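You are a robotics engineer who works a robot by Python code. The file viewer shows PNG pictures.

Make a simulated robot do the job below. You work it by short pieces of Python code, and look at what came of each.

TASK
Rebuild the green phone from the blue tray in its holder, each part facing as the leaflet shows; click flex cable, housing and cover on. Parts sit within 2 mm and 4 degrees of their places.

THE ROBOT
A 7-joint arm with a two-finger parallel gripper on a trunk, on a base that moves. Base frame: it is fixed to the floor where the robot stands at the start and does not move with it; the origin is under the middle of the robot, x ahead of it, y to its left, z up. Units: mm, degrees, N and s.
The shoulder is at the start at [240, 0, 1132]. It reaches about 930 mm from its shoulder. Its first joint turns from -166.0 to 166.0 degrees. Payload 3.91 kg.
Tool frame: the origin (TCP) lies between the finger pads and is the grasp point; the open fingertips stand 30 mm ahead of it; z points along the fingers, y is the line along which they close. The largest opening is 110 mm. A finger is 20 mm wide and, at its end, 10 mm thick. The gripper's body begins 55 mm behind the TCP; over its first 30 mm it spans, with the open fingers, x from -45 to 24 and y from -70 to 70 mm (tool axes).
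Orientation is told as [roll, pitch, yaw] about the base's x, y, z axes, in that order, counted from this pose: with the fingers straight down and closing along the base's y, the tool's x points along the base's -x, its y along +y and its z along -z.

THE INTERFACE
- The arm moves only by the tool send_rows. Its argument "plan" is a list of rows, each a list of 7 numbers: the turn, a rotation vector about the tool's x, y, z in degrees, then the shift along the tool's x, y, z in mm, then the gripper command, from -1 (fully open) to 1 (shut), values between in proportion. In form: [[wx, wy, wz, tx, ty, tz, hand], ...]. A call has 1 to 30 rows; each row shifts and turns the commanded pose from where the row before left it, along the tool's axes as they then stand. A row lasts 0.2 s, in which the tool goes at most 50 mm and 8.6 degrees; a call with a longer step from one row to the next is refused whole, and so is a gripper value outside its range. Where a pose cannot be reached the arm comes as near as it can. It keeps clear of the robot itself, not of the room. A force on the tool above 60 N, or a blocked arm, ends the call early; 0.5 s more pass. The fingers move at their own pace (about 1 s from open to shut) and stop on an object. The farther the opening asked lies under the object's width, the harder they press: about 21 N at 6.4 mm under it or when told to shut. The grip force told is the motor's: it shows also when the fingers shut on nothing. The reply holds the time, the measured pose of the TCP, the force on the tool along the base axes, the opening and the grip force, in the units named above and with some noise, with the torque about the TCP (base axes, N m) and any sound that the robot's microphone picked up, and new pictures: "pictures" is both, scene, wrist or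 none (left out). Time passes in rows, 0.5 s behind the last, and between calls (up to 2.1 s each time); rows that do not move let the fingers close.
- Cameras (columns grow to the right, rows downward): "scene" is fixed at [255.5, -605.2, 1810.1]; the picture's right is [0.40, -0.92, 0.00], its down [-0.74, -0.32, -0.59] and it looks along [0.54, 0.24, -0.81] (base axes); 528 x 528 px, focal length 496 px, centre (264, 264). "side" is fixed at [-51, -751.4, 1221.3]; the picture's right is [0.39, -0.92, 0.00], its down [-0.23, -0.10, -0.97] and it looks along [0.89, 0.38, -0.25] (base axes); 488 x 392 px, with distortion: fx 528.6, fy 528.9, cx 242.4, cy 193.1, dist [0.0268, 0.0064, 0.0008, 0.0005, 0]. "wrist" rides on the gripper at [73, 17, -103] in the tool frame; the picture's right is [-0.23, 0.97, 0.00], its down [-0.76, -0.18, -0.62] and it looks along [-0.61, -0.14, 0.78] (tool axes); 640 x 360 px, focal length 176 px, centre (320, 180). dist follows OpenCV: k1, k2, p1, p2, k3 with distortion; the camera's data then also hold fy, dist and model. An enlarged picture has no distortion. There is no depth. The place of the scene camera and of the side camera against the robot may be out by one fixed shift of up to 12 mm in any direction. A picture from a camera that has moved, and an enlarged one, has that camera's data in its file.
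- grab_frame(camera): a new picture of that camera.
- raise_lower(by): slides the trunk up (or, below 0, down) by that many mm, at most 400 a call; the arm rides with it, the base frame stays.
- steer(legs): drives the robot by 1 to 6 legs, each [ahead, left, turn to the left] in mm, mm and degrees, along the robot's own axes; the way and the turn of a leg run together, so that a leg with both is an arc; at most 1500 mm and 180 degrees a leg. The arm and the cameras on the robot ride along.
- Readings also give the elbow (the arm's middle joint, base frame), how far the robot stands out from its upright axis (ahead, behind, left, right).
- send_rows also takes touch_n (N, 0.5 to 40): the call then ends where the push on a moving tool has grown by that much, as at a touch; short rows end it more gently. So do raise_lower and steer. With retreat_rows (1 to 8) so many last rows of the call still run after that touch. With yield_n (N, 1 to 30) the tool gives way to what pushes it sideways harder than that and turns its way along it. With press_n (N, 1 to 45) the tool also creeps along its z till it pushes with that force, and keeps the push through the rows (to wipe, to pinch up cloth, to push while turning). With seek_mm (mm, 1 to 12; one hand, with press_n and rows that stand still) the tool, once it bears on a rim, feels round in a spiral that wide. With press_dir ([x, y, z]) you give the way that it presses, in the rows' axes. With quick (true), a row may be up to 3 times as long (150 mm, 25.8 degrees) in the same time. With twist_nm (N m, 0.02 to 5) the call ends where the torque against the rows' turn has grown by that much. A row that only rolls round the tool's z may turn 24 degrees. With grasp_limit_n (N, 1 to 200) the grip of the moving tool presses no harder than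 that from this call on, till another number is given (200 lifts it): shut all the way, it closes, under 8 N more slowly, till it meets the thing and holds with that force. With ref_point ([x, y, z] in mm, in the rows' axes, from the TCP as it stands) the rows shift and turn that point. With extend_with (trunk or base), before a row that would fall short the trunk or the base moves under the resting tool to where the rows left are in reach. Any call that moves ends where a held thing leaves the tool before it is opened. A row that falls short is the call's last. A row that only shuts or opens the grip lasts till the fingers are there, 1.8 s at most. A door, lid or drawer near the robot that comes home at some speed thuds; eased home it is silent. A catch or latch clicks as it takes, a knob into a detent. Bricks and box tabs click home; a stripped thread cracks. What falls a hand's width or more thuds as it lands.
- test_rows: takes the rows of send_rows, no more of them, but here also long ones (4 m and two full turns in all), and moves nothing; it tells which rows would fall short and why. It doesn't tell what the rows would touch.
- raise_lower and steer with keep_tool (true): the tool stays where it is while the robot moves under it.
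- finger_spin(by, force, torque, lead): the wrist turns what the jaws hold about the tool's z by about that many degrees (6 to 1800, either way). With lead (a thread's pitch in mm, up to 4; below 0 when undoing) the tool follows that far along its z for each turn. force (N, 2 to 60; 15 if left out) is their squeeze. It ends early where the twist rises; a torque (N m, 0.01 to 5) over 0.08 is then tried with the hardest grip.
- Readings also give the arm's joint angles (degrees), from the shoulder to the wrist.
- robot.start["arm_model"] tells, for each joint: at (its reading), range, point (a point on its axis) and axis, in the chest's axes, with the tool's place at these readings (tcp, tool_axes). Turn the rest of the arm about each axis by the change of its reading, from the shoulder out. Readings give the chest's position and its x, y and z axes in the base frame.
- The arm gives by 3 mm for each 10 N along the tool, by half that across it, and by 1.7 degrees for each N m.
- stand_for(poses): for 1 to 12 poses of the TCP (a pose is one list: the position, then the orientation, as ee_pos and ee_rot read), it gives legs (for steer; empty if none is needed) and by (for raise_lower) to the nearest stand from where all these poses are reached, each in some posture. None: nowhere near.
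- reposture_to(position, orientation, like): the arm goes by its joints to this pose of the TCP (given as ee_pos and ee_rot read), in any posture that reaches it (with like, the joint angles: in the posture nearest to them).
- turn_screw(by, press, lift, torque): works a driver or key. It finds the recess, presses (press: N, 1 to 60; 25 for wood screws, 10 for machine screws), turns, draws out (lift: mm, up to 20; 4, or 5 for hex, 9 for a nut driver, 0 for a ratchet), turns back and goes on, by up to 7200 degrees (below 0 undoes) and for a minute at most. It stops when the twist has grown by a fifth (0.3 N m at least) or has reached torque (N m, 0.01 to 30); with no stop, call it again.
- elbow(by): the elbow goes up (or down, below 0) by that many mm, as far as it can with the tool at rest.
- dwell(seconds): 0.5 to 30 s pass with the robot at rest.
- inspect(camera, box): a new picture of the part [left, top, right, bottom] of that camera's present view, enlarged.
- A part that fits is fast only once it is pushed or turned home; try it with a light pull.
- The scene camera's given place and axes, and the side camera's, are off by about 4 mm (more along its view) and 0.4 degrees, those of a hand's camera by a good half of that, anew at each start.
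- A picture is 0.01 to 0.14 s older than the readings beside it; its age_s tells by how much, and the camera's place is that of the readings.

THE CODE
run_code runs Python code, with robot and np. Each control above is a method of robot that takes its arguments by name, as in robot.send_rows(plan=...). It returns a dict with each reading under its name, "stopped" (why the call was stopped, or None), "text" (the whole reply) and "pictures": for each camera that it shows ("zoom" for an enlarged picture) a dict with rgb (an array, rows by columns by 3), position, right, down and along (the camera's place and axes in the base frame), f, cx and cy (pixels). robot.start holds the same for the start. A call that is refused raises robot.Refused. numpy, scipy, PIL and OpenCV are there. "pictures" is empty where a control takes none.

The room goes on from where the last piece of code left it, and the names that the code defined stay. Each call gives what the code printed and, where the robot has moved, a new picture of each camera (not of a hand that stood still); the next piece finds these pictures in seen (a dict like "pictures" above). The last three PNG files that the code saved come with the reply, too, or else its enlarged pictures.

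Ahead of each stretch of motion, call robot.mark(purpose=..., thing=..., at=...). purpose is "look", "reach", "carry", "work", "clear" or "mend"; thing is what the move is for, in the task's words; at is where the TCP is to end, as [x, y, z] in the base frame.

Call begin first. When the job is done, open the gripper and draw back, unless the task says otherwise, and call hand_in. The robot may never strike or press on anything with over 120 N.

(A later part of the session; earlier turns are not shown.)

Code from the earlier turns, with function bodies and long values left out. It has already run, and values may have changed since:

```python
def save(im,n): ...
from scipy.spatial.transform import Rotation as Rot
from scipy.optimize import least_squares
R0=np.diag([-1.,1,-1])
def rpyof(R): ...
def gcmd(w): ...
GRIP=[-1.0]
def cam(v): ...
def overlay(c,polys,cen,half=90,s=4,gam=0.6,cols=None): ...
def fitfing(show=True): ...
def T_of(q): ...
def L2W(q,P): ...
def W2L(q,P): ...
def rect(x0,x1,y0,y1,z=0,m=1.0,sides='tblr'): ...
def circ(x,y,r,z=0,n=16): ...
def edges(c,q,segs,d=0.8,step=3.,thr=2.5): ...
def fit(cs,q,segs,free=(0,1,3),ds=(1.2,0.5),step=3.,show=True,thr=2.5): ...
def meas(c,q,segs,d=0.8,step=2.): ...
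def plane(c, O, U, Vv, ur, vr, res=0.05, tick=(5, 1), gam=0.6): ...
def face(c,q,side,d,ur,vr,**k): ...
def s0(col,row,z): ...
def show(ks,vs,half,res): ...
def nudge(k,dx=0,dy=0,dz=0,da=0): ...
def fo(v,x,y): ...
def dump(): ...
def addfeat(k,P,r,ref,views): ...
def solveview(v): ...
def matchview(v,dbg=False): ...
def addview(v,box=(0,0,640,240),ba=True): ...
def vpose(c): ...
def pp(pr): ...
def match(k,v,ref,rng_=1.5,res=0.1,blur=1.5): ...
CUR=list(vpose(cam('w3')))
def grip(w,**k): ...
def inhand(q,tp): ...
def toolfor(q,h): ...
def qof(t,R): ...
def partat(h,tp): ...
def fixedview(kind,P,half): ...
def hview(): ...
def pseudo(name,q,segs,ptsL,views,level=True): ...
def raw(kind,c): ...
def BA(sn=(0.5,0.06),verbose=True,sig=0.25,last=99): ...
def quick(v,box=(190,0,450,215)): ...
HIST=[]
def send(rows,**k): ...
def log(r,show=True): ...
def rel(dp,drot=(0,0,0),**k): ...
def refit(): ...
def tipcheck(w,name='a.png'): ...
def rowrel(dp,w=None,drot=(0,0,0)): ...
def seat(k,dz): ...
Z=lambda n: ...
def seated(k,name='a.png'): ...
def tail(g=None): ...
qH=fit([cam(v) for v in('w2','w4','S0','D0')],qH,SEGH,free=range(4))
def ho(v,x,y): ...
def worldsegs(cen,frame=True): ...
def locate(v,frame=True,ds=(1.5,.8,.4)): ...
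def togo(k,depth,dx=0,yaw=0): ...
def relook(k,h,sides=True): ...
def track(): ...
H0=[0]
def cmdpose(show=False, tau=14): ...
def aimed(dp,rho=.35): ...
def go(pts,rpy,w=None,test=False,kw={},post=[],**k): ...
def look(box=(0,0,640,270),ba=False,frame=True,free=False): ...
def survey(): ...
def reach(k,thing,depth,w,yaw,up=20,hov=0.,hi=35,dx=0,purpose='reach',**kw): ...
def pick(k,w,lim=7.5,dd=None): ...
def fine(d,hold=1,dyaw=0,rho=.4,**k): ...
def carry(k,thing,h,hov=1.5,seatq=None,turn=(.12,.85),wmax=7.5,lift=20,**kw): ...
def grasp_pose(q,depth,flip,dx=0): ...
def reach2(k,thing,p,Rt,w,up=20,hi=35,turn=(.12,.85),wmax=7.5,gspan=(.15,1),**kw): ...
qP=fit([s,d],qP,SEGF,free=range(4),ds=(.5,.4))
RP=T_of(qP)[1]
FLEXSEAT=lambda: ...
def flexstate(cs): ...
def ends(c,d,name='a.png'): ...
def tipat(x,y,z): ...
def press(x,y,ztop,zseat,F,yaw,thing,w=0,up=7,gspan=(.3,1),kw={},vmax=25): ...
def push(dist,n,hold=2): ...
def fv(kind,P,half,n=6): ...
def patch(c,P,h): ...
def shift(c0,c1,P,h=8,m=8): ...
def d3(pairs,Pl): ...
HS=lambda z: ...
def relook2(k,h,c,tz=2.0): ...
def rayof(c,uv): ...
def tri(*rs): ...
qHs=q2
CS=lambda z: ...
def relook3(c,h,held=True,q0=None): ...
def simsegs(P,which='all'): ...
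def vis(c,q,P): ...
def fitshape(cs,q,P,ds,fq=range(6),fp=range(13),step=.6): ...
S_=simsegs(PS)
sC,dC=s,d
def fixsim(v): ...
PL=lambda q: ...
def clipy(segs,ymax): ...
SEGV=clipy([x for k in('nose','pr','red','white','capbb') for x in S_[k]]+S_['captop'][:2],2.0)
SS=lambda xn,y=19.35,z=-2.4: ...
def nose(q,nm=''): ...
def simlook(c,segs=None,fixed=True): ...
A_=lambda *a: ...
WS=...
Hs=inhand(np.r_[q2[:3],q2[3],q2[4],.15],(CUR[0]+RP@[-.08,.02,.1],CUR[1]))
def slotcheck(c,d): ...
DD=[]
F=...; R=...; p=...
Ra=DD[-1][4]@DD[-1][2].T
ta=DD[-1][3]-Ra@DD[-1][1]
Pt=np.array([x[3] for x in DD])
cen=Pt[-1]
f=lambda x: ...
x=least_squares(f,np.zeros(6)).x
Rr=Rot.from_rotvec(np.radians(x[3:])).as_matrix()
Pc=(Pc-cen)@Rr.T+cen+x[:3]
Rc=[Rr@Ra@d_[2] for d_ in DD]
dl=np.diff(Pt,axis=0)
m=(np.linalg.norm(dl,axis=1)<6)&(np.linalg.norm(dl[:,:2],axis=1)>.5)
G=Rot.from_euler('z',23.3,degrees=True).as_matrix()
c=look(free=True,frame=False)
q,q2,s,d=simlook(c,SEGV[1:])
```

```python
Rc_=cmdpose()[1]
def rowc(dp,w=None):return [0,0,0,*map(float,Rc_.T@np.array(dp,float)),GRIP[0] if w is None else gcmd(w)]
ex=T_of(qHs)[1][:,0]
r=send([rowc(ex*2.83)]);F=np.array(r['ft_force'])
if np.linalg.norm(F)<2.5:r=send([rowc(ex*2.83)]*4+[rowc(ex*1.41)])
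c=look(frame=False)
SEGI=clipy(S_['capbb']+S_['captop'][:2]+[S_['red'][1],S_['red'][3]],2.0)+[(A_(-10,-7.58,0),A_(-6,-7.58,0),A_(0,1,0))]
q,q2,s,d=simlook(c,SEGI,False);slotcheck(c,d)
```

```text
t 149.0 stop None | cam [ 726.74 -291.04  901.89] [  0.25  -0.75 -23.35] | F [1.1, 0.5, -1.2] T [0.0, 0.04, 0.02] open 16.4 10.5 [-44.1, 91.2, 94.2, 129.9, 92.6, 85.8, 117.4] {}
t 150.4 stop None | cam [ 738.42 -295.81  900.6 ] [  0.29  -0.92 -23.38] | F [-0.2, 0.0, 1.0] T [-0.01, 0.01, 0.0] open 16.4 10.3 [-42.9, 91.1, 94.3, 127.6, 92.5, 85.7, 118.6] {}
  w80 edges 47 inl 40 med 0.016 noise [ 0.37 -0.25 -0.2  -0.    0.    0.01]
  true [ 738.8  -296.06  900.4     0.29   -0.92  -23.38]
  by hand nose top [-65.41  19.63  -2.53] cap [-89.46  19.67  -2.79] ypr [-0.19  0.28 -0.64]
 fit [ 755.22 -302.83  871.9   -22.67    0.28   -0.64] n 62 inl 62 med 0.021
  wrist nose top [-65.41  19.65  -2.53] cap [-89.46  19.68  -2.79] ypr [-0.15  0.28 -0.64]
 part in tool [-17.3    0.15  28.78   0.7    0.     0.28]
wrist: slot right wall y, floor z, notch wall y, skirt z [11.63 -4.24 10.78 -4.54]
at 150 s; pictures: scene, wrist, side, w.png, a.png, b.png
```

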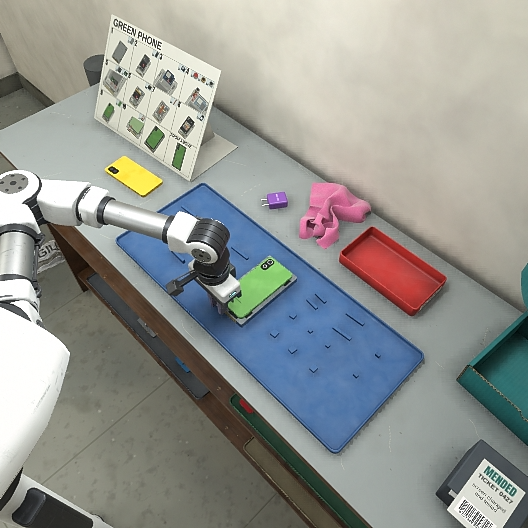

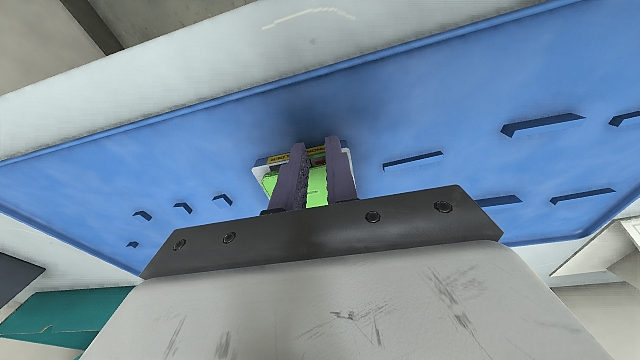

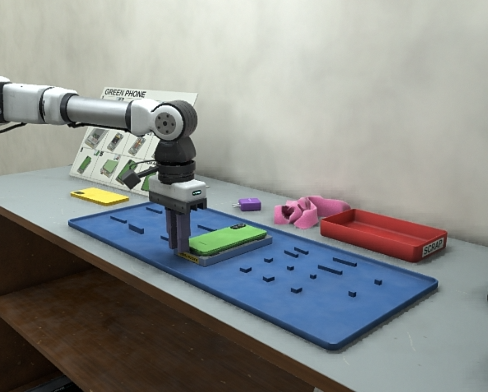

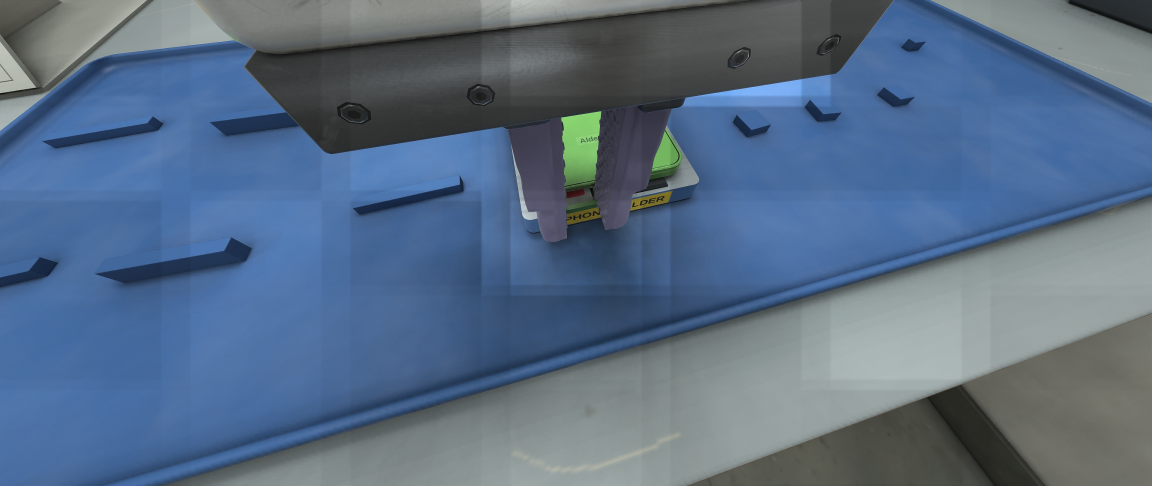

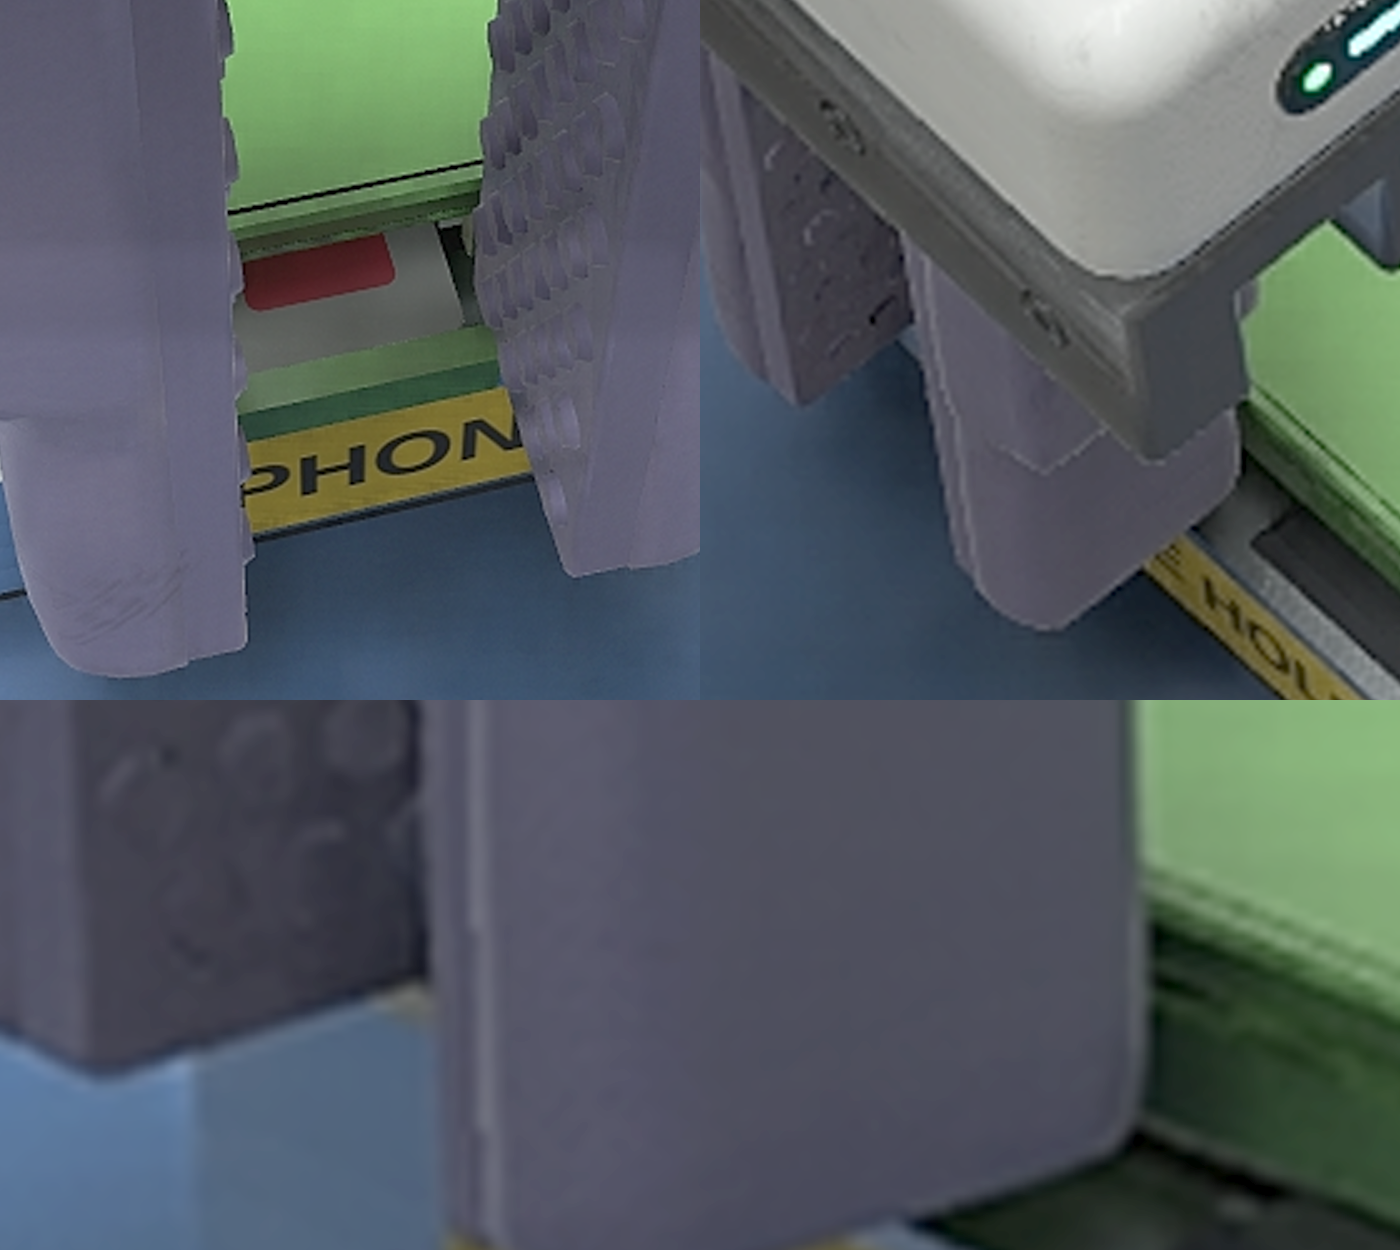

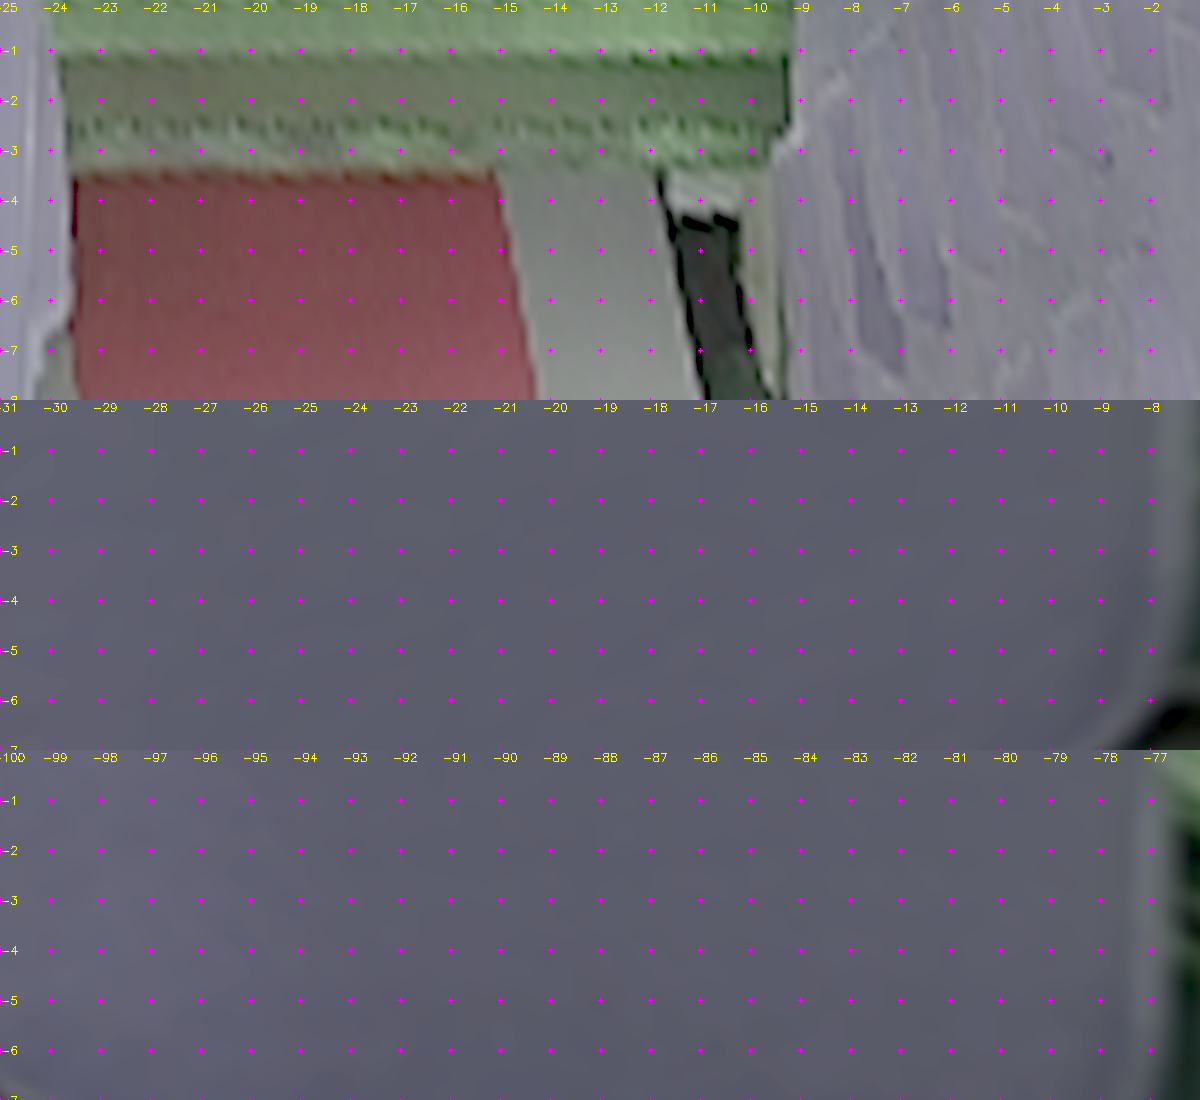

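```python
robot.mark(purpose='work',thing='SIM tray',at=(CUR[0]+ex*1.4).round(1).tolist())
r=send([rowc([0,0,0],21.5),rowc(-ex*5.66,21.5),rowc(-ex*5.66,21.5),rowc([0,0,0],21.5),rowc([0,0,0],3)]+[rowc(ex*2.83,3)]*4+[rowc(ex*1.41,3)]+[rowc([0,0,0],3)]*2)
c=look(frame=False);print('finger front',W2L(qP,CUR[0]+CUR[1]@[-10,0,28.5]).round(2),'F',(RP.T@r['mean force']).round(1))
P_=L2W(qP,[-84,19,-3]);s,d=fv('scene',P_,(44,44),4),fv('side',P_,(40,32),6)
save(np.vstack([np.hstack([overlay(c,[],P_,280,1.25,.8)[::-1,::-1],overlay(s,[],P_,100,3.5,.7)]),overlay(d,[],P_,100,7,.7)[400:950]]),'a.png')
```

```text
t 154.2 stop None | cam [ 739.88 -296.75  901.74] [  0.24  -0.79 -23.24] | F [-0.2, -0.8, 0.1] T [0.0, 0.02, 0.0] open 2.4 0.0 [-42.7, 91.3, 94.2, 127.4, 92.4, 85.6, 118.6] {'mean force': [-0.08, 0.02, 0.24]}
  w81 edges 57 inl 56 med 0.019 noise [ 0.31  0.1  -0.46  0.01 -0.   -0.01]
  true [ 740.19 -296.65  901.28    0.25   -0.79  -23.25]
finger front [-82.77  19.6   -1.63] F [-0.1 -0.   0.2]
at 154 s; pictures: scene, wrist, side, w.png, a.png
```

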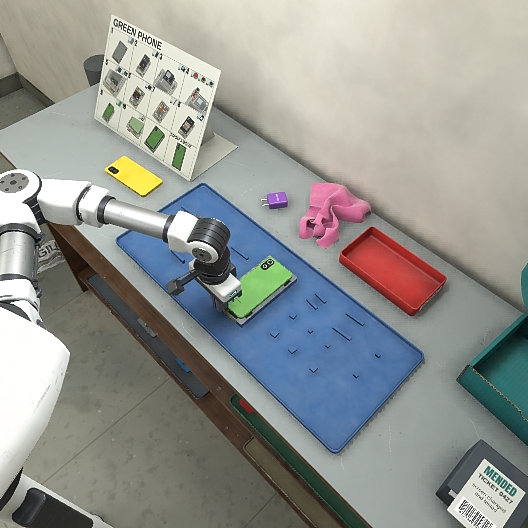

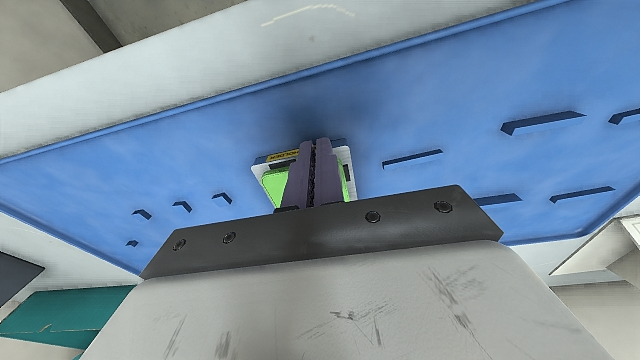

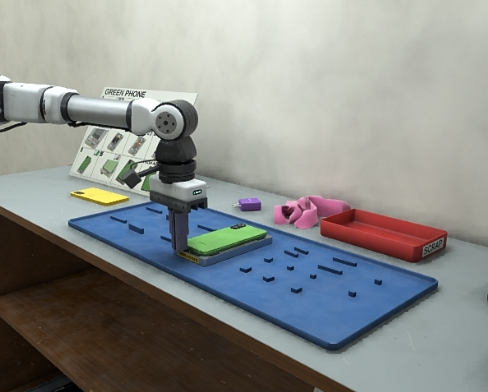

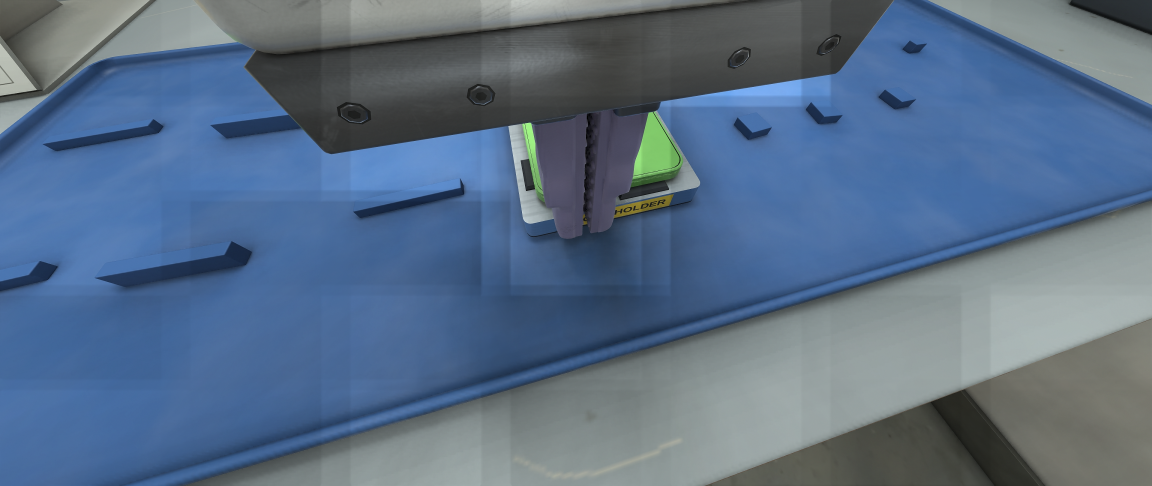

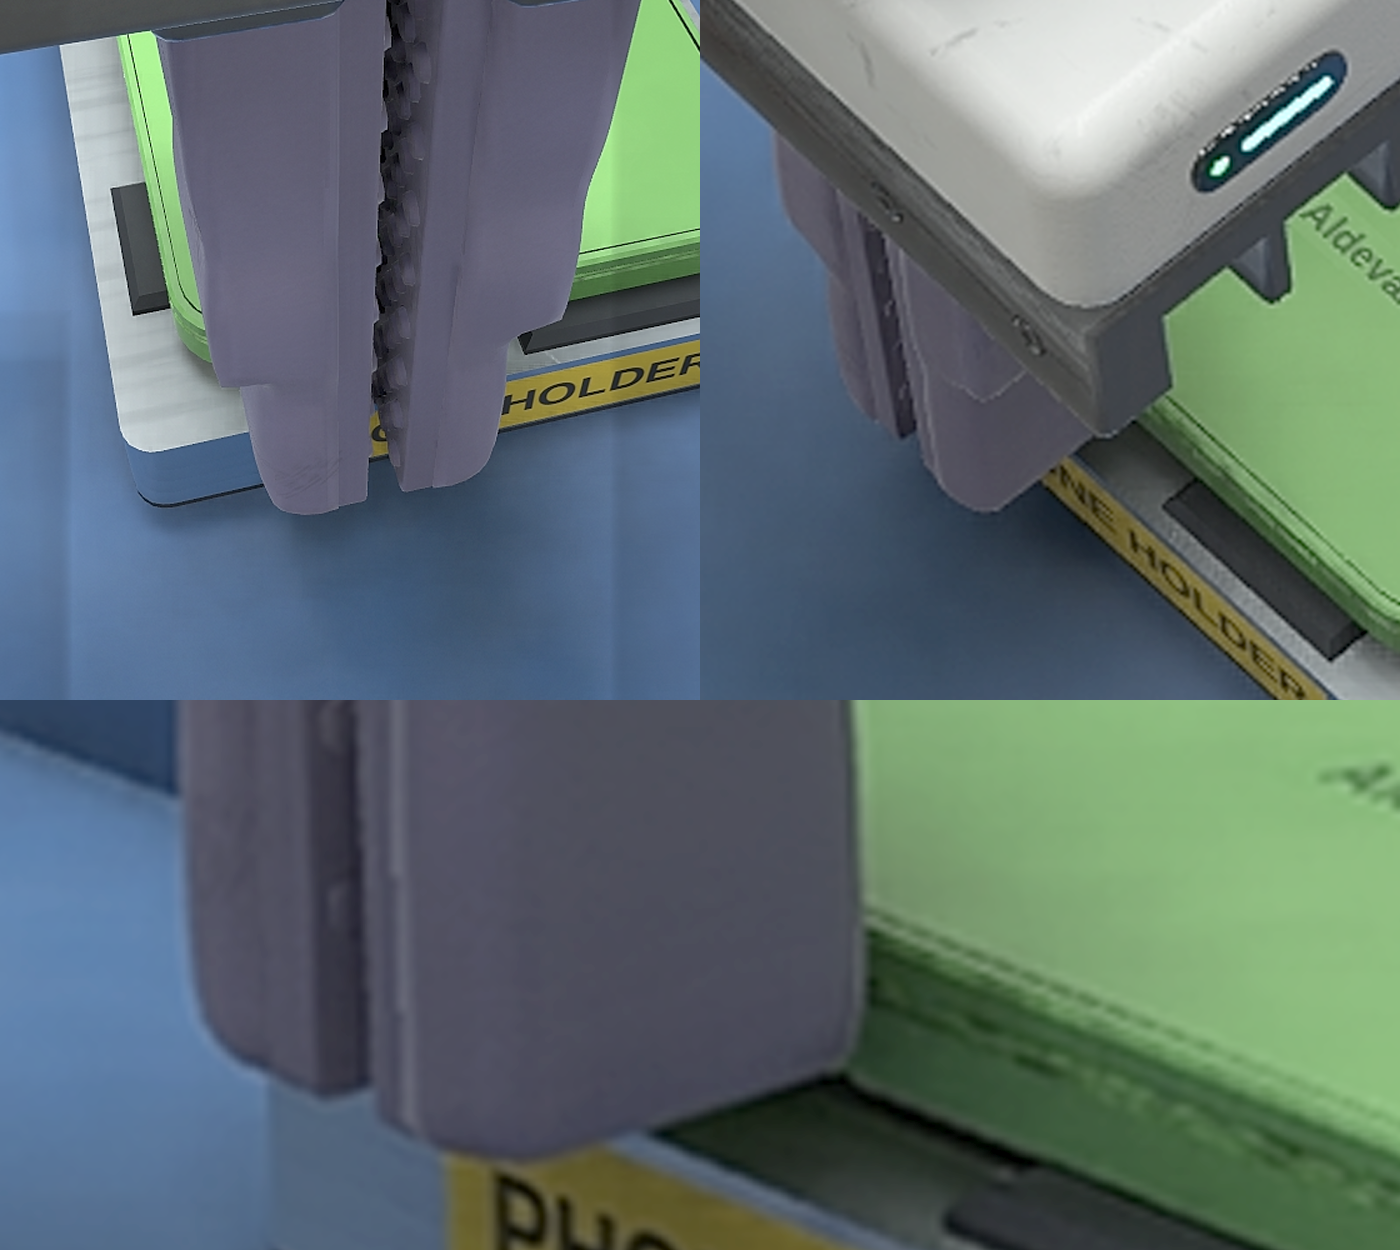

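```python
r=send([rowc(ex*1.41+A_(0,0,-.35))]+Z(2))
c=look(frame=False);print('finger front',W2L(qP,CUR[0]+CUR[1]@[-10,0,28.5]).round(2),'F',(RP.T@r['mean force']).round(1))
s,d=fv('scene',qH[:3]+[0,0,8],(44,44),3),fv('side',qH[:3]+[0,0,10],(56,32),4)
for nm,Pl in dict(corner=[-79.5,-35,2.8],far=[79.5,-35,2.8],lens=[68,24.5,4.5],text=[-54.5,-5,2.8],holder=[-88,-44,-7]).items():print(nm,d3([(dC,d,12),(sC,s,12)],Pl))
save(np.vstack([overlay(s,[],L2W(qP,[0,0,0]),260,2.4,.7)[150:1100],overlay(d,[],L2W(qP,[0,0,0]),300,2.08,.7)[380:860]]),'a.png')
```

```text
t 155.0 stop None | cam [ 740.96 -297.15  902.07] [  0.25  -0.73 -23.29] | F [-3.9, 2.5, 0.5] T [0.08, 0.09, 0.05] open 2.4 0.1 [-42.6, 91.3, 94.3, 127.2, 92.3, 85.6, 118.6] {'mean force': [-0.84, 1.89, 0.04]}
  w82 edges 58 inl 57 med 0.004 noise [-0.53  0.21 -0.8   0.01  0.02 -0.  ]
  true [ 740.39 -296.92  901.24    0.26   -0.71  -23.29]
finger front [-82.52  19.43  -1.69] F [-1.5  1.4  0. ]
corner (array([ 0.03,  0.09, -0.03]), [0.98, 0.99])
far (array([ 0.02, -0.02, -0.  ]), [0.99, 0.98])
lens (array([-0.43,  1.44, -0.27]), [1.0, 0.15])
text (array([ 0.02, -0.02, -0.  ]), [0.98, 0.99])
holder (array([ 0.04, -0.04, -0.  ]), [0.99, 1.0])
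at 155 s; pictures: scene, wrist, side, w.png, a.png
```

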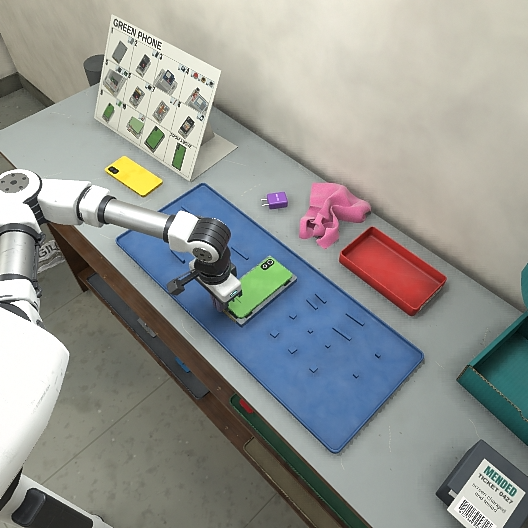

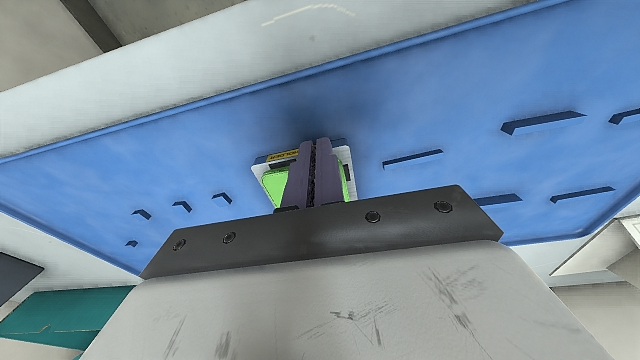

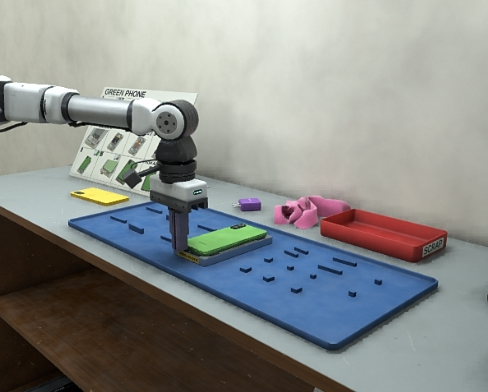

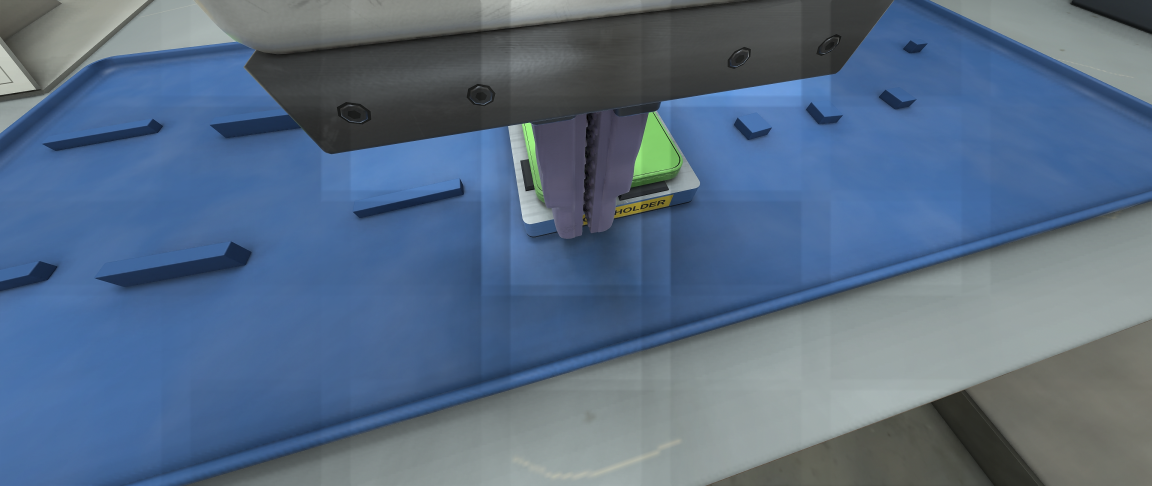

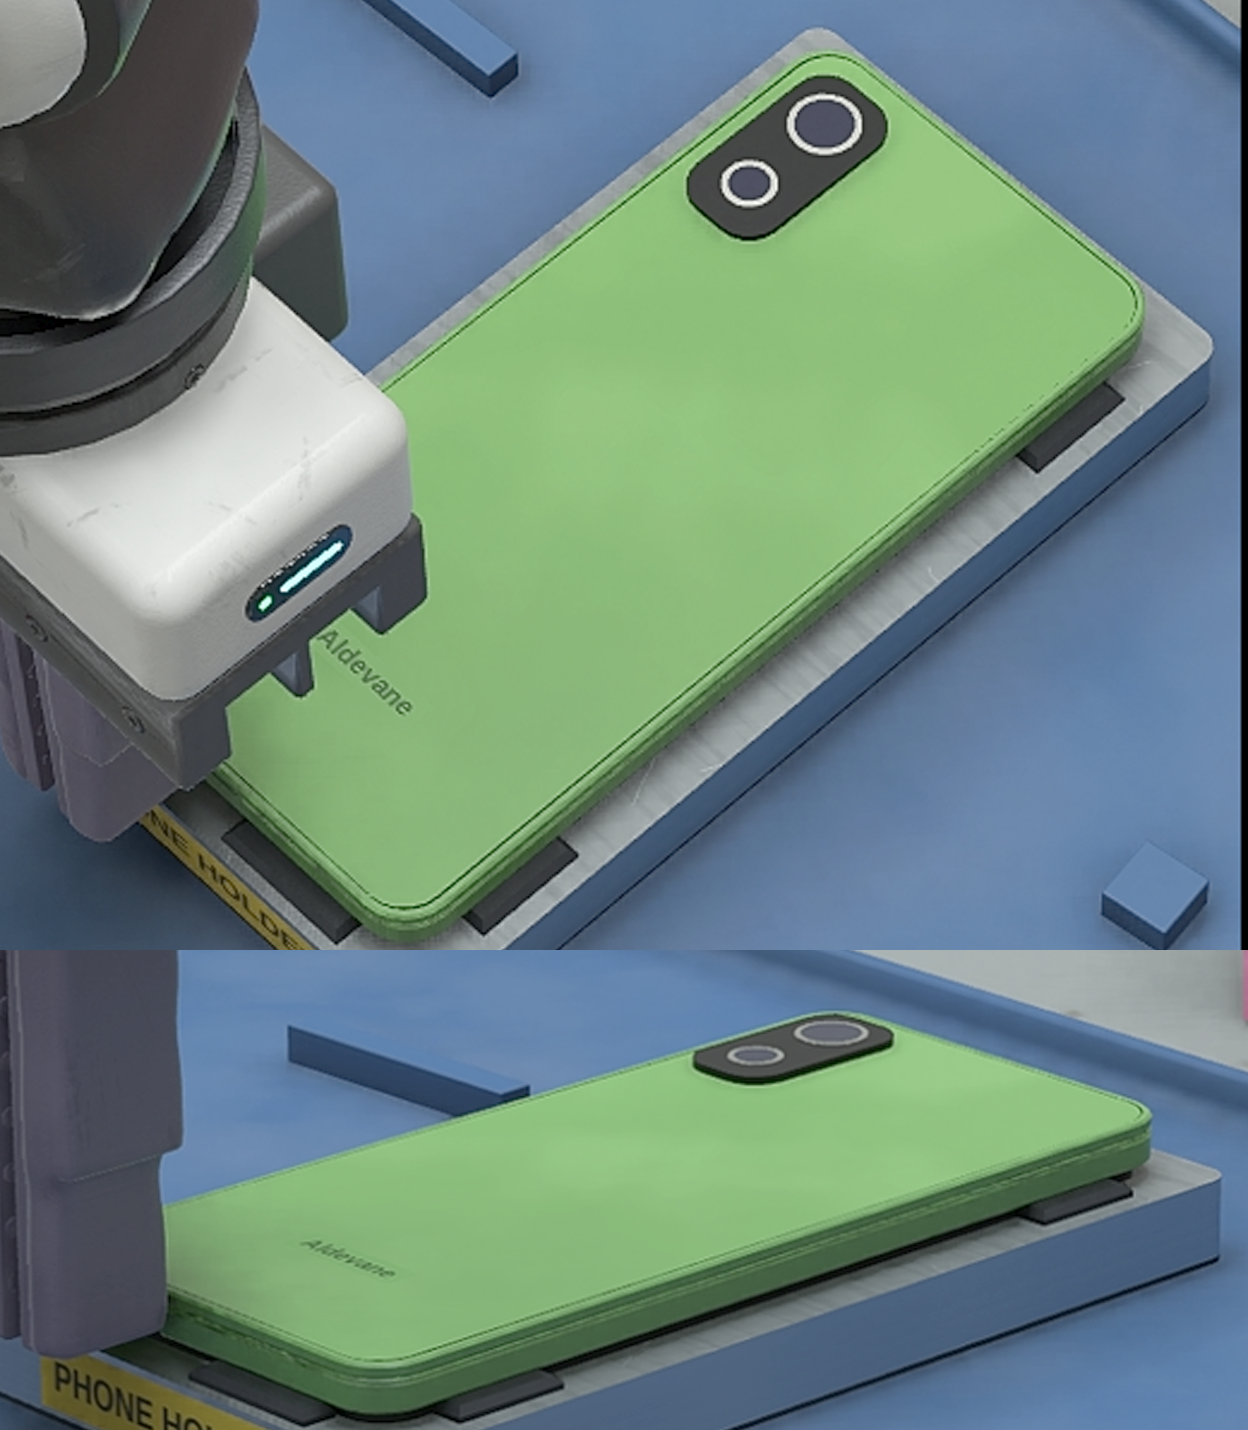

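```python
pe=L2W(qP,[-122,19.5,115]);robot.mark(purpose='clear',thing='SIM tray',at=pe.round(1).tolist())
p0=cmdpose()[0]
r=go([p0-ex*22,pe],[0,0,-23],110,vmax=30,rad=13,turn=(.2,.9),gspan=(.2,1))
c=look(frame=False)
s,d=fv('scene',qH[:3]+[0,0,8],(44,44),6),fv('side',qH[:3]+[0,0,10],(56,32),8)
for nm,Pl in dict(corner=[-79.5,-35,2.8],far=[79.5,-35,2.8],text=[-54.5,-5,2.8],holder=[-88,-44,-7]).items():print(nm,d3([(dC,d,12),(sC,s,12)],Pl))
qe=SS(-80.5+24.08,19.5,-2.7)
CE=S_['capbb']+[S_['captop'][1]]+[(A_(-14.96,sg*8.46,-1),A_(-14.96,sg*8.46,1.2),A_(0,1,0)) for sg in(1,-1)]
q=fit([c,d],qe,CE,free=range(4),ds=(.6,.4),step=.7);nose(q,'SIM')
print('phone in holder',W2L(qH,qP[:3]).round(2),round(qHs[3]-qH[3],2))
P_=L2W(qP,[-82,19.5,-2]);CL=[np.array([L2W(q,a),L2W(q,b)]) for a,b,_ in CE]
save(np.vstack([np.hstack([overlay(c,pl_,P_,70,5,.8)[::-1,::-1][150:550],overlay(d,pl_,P_,45,350/45,.7)[150:550,:700]]) for pl_ in([],CL)]),'b.png')
save(np.vstack([overlay(s,[],L2W(qP,[0,0,0]),260,2.4,.7)[150:1100],overlay(d,[],L2W(qP,[0,0,0]),300,2.08,.7)[380:860]]),'a.png')
save(np.hstack([robot.start['pictures']['scene']['rgb'],robot.grab_frame(camera='scene')['pictures']['scene']['rgb']]),'c.png')
print([(h[2]['time'],h[2]['heard']) for h in HIST if h[0]=='rows' and 'heard' in h[2]],max(np.linalg.norm(h[2]['ft_force']) for h in HIST if h[0]=='rows'))
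```

```text
t 156.9 stop None | cam [ 711.64 -286.02  990.69] [  0.06  -0.   -22.88] | F [-0.7, 0.3, -0.1] T [0.01, 0.02, 0.04] open 109.5 0.1 [-45.9, 97.5, 81.6, 131.3, 78.8, 91.3, 116.8] {}
  aim [ 713.53 -285.65  989.56    0.      0.    -23.  ]
  w83 edges 109 inl 109 med 0.011 noise [ 0.56  0.09 -0.68  0.01 -0.01 -0.01]
  true [ 712.2  -285.92  990.01    0.07   -0.01  -22.89]
corner (array([-0.02,  0.02,  0.  ]), [0.98, 0.99])
far (array([0., 0., 0.]), [1.0, 0.99])
text (array([ 0.02, -0.02, -0.  ]), [0.99, 0.99])
holder (array([-0.  , -0.05,  0.07]), [1.0, 1.0])
 fit [ 763.58 -306.29  871.76  -22.68    0.      0.  ] n 84 inl 84 med 0.039
  SIM nose top [-56.36  19.67  -2.79] cap [-80.41  19.7   -2.79] ypr [-0.15  0.    0.  ]
phone in holder [ 0.49 -0.4   6.92] 0.1
[(111.3, 'snap'), (122.8, 'snap'), (137.0, 'snap')] 32.45812687140156
at 157 s; pictures: scene, wrist, side, b.png, a.png, c.png
```

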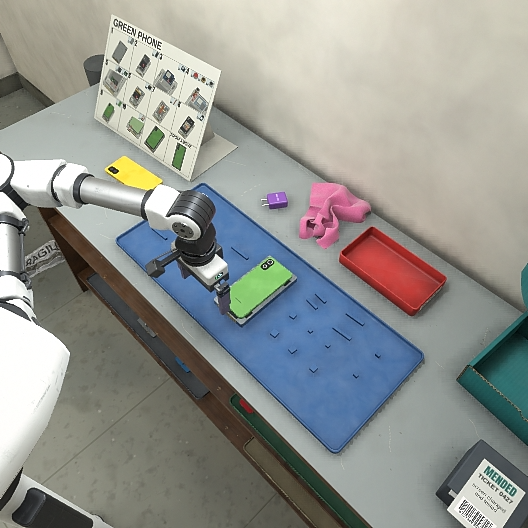

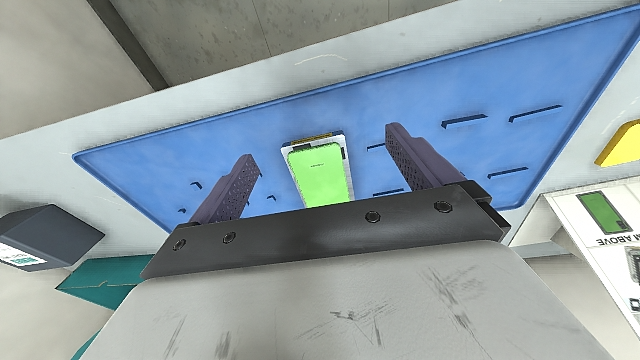

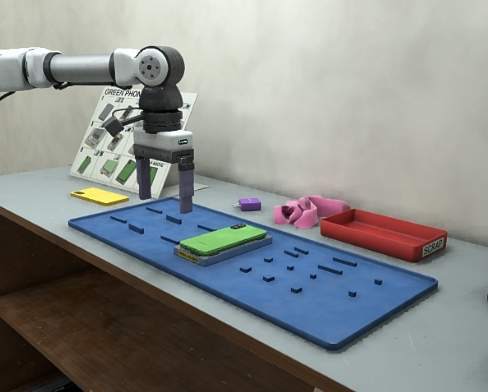

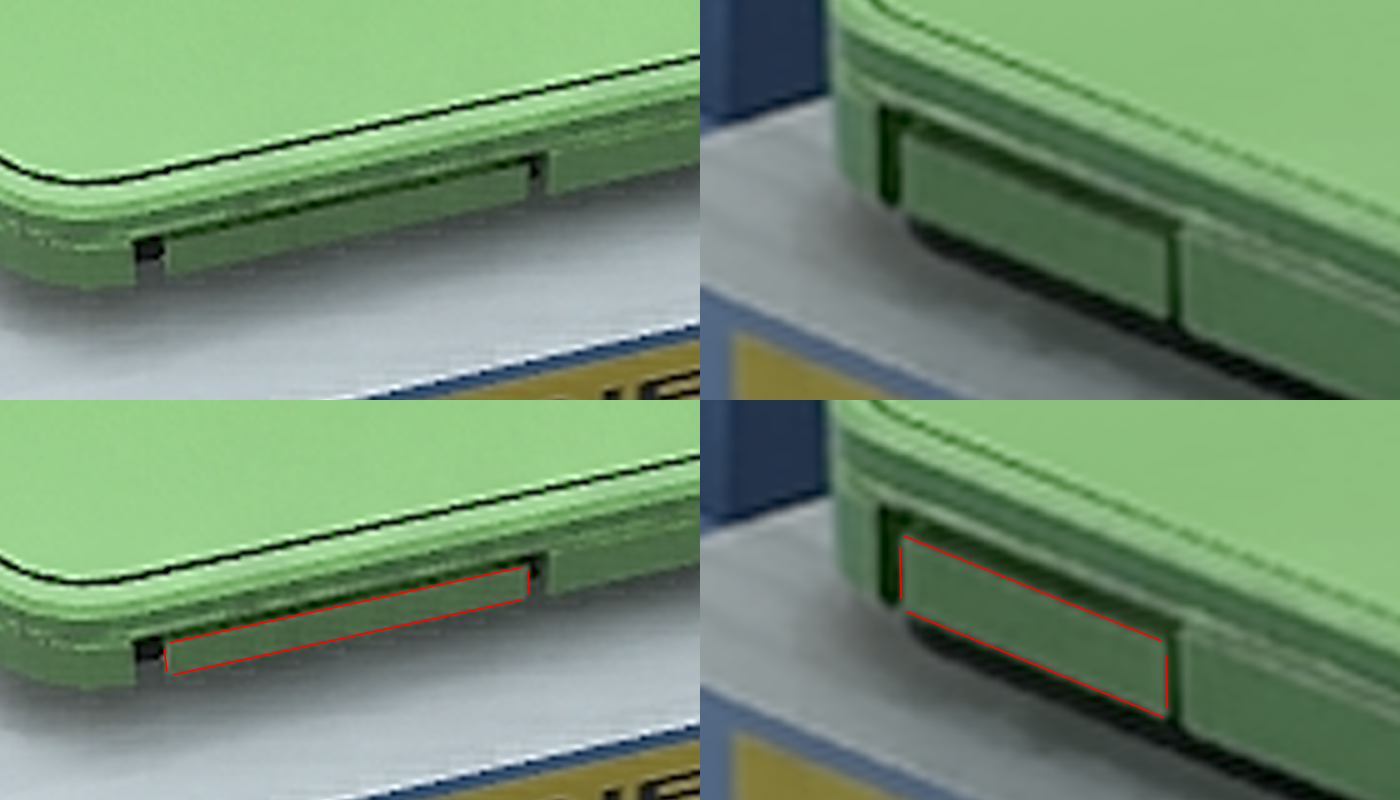

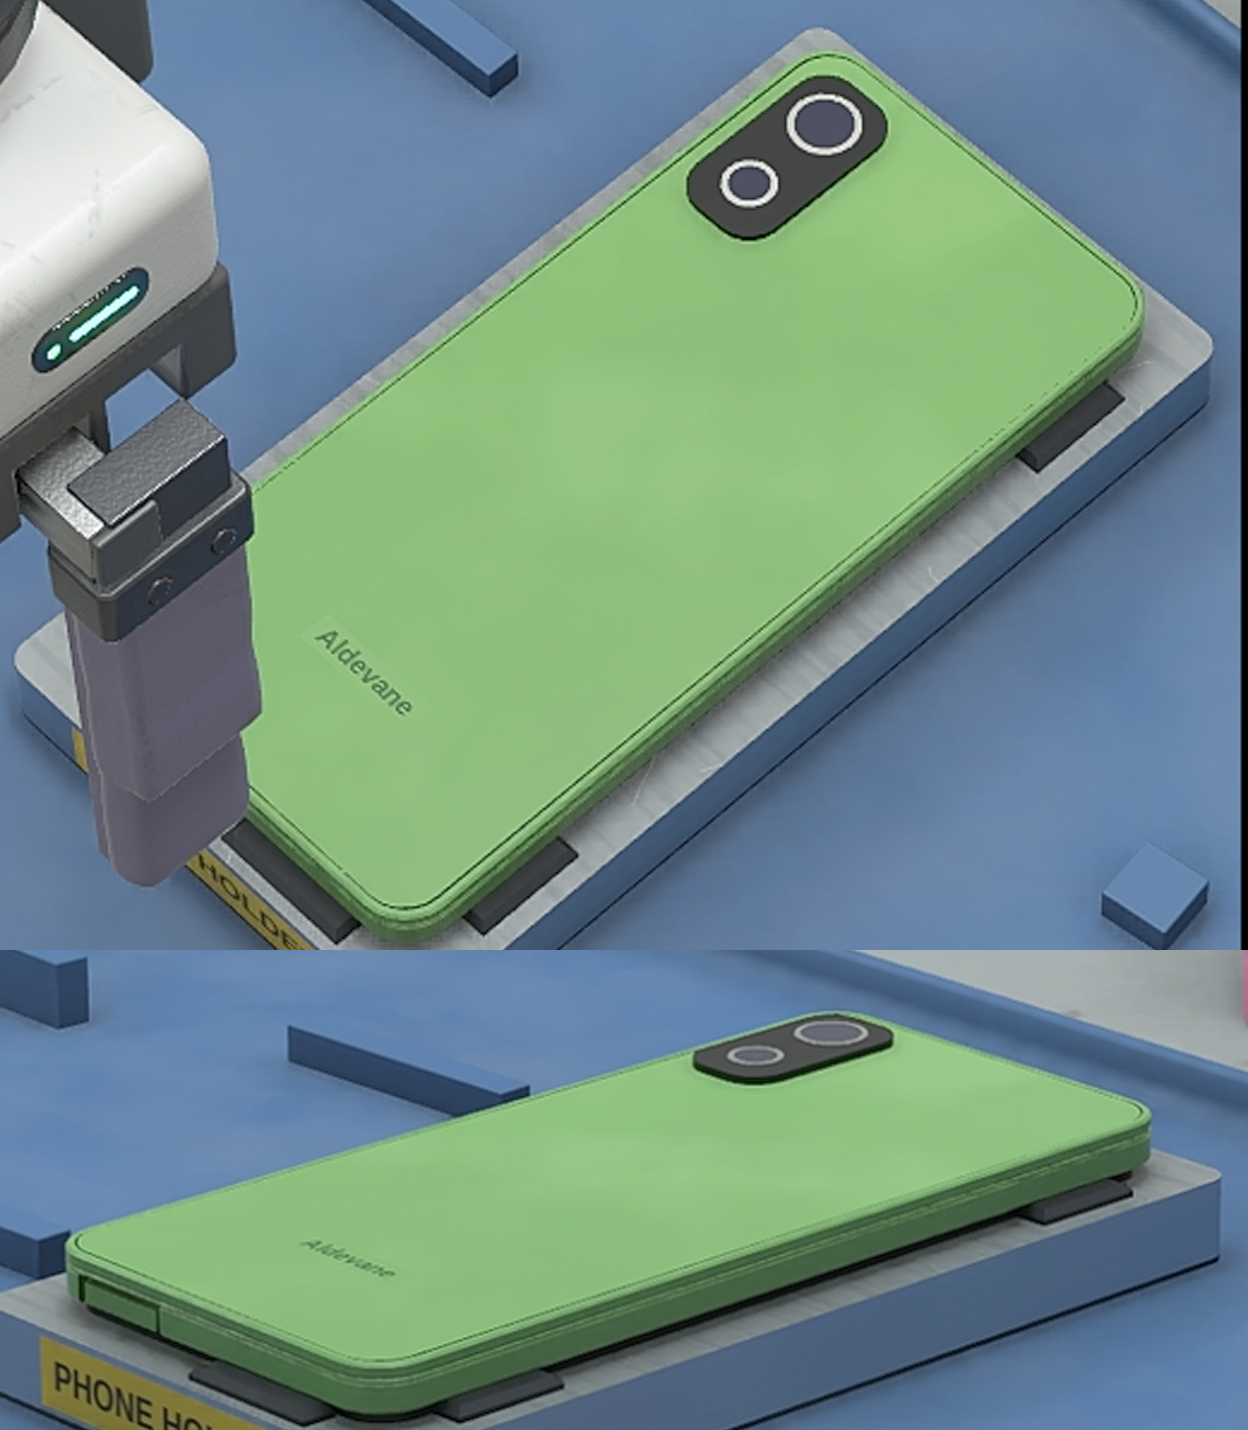

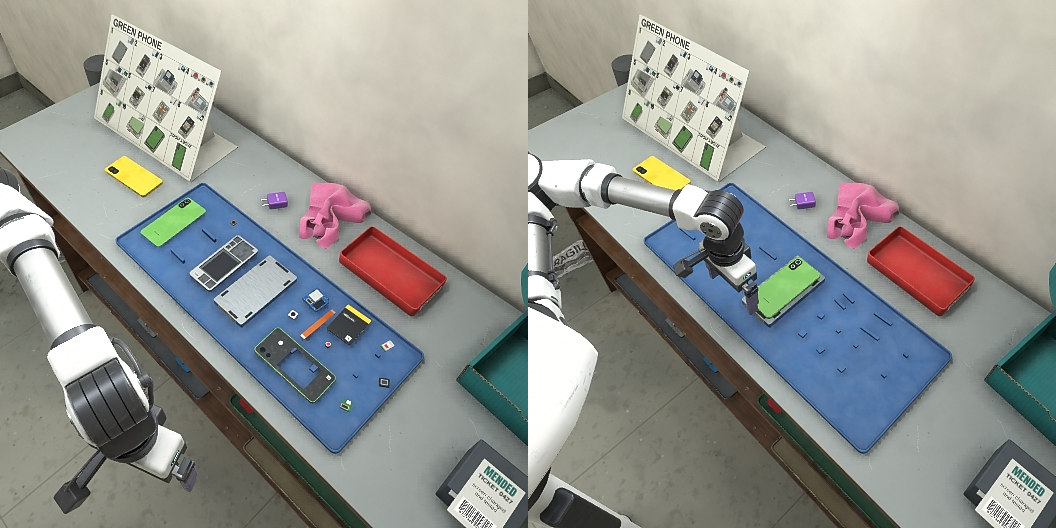

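Request:
hand_in()

```text
Handed in.
```

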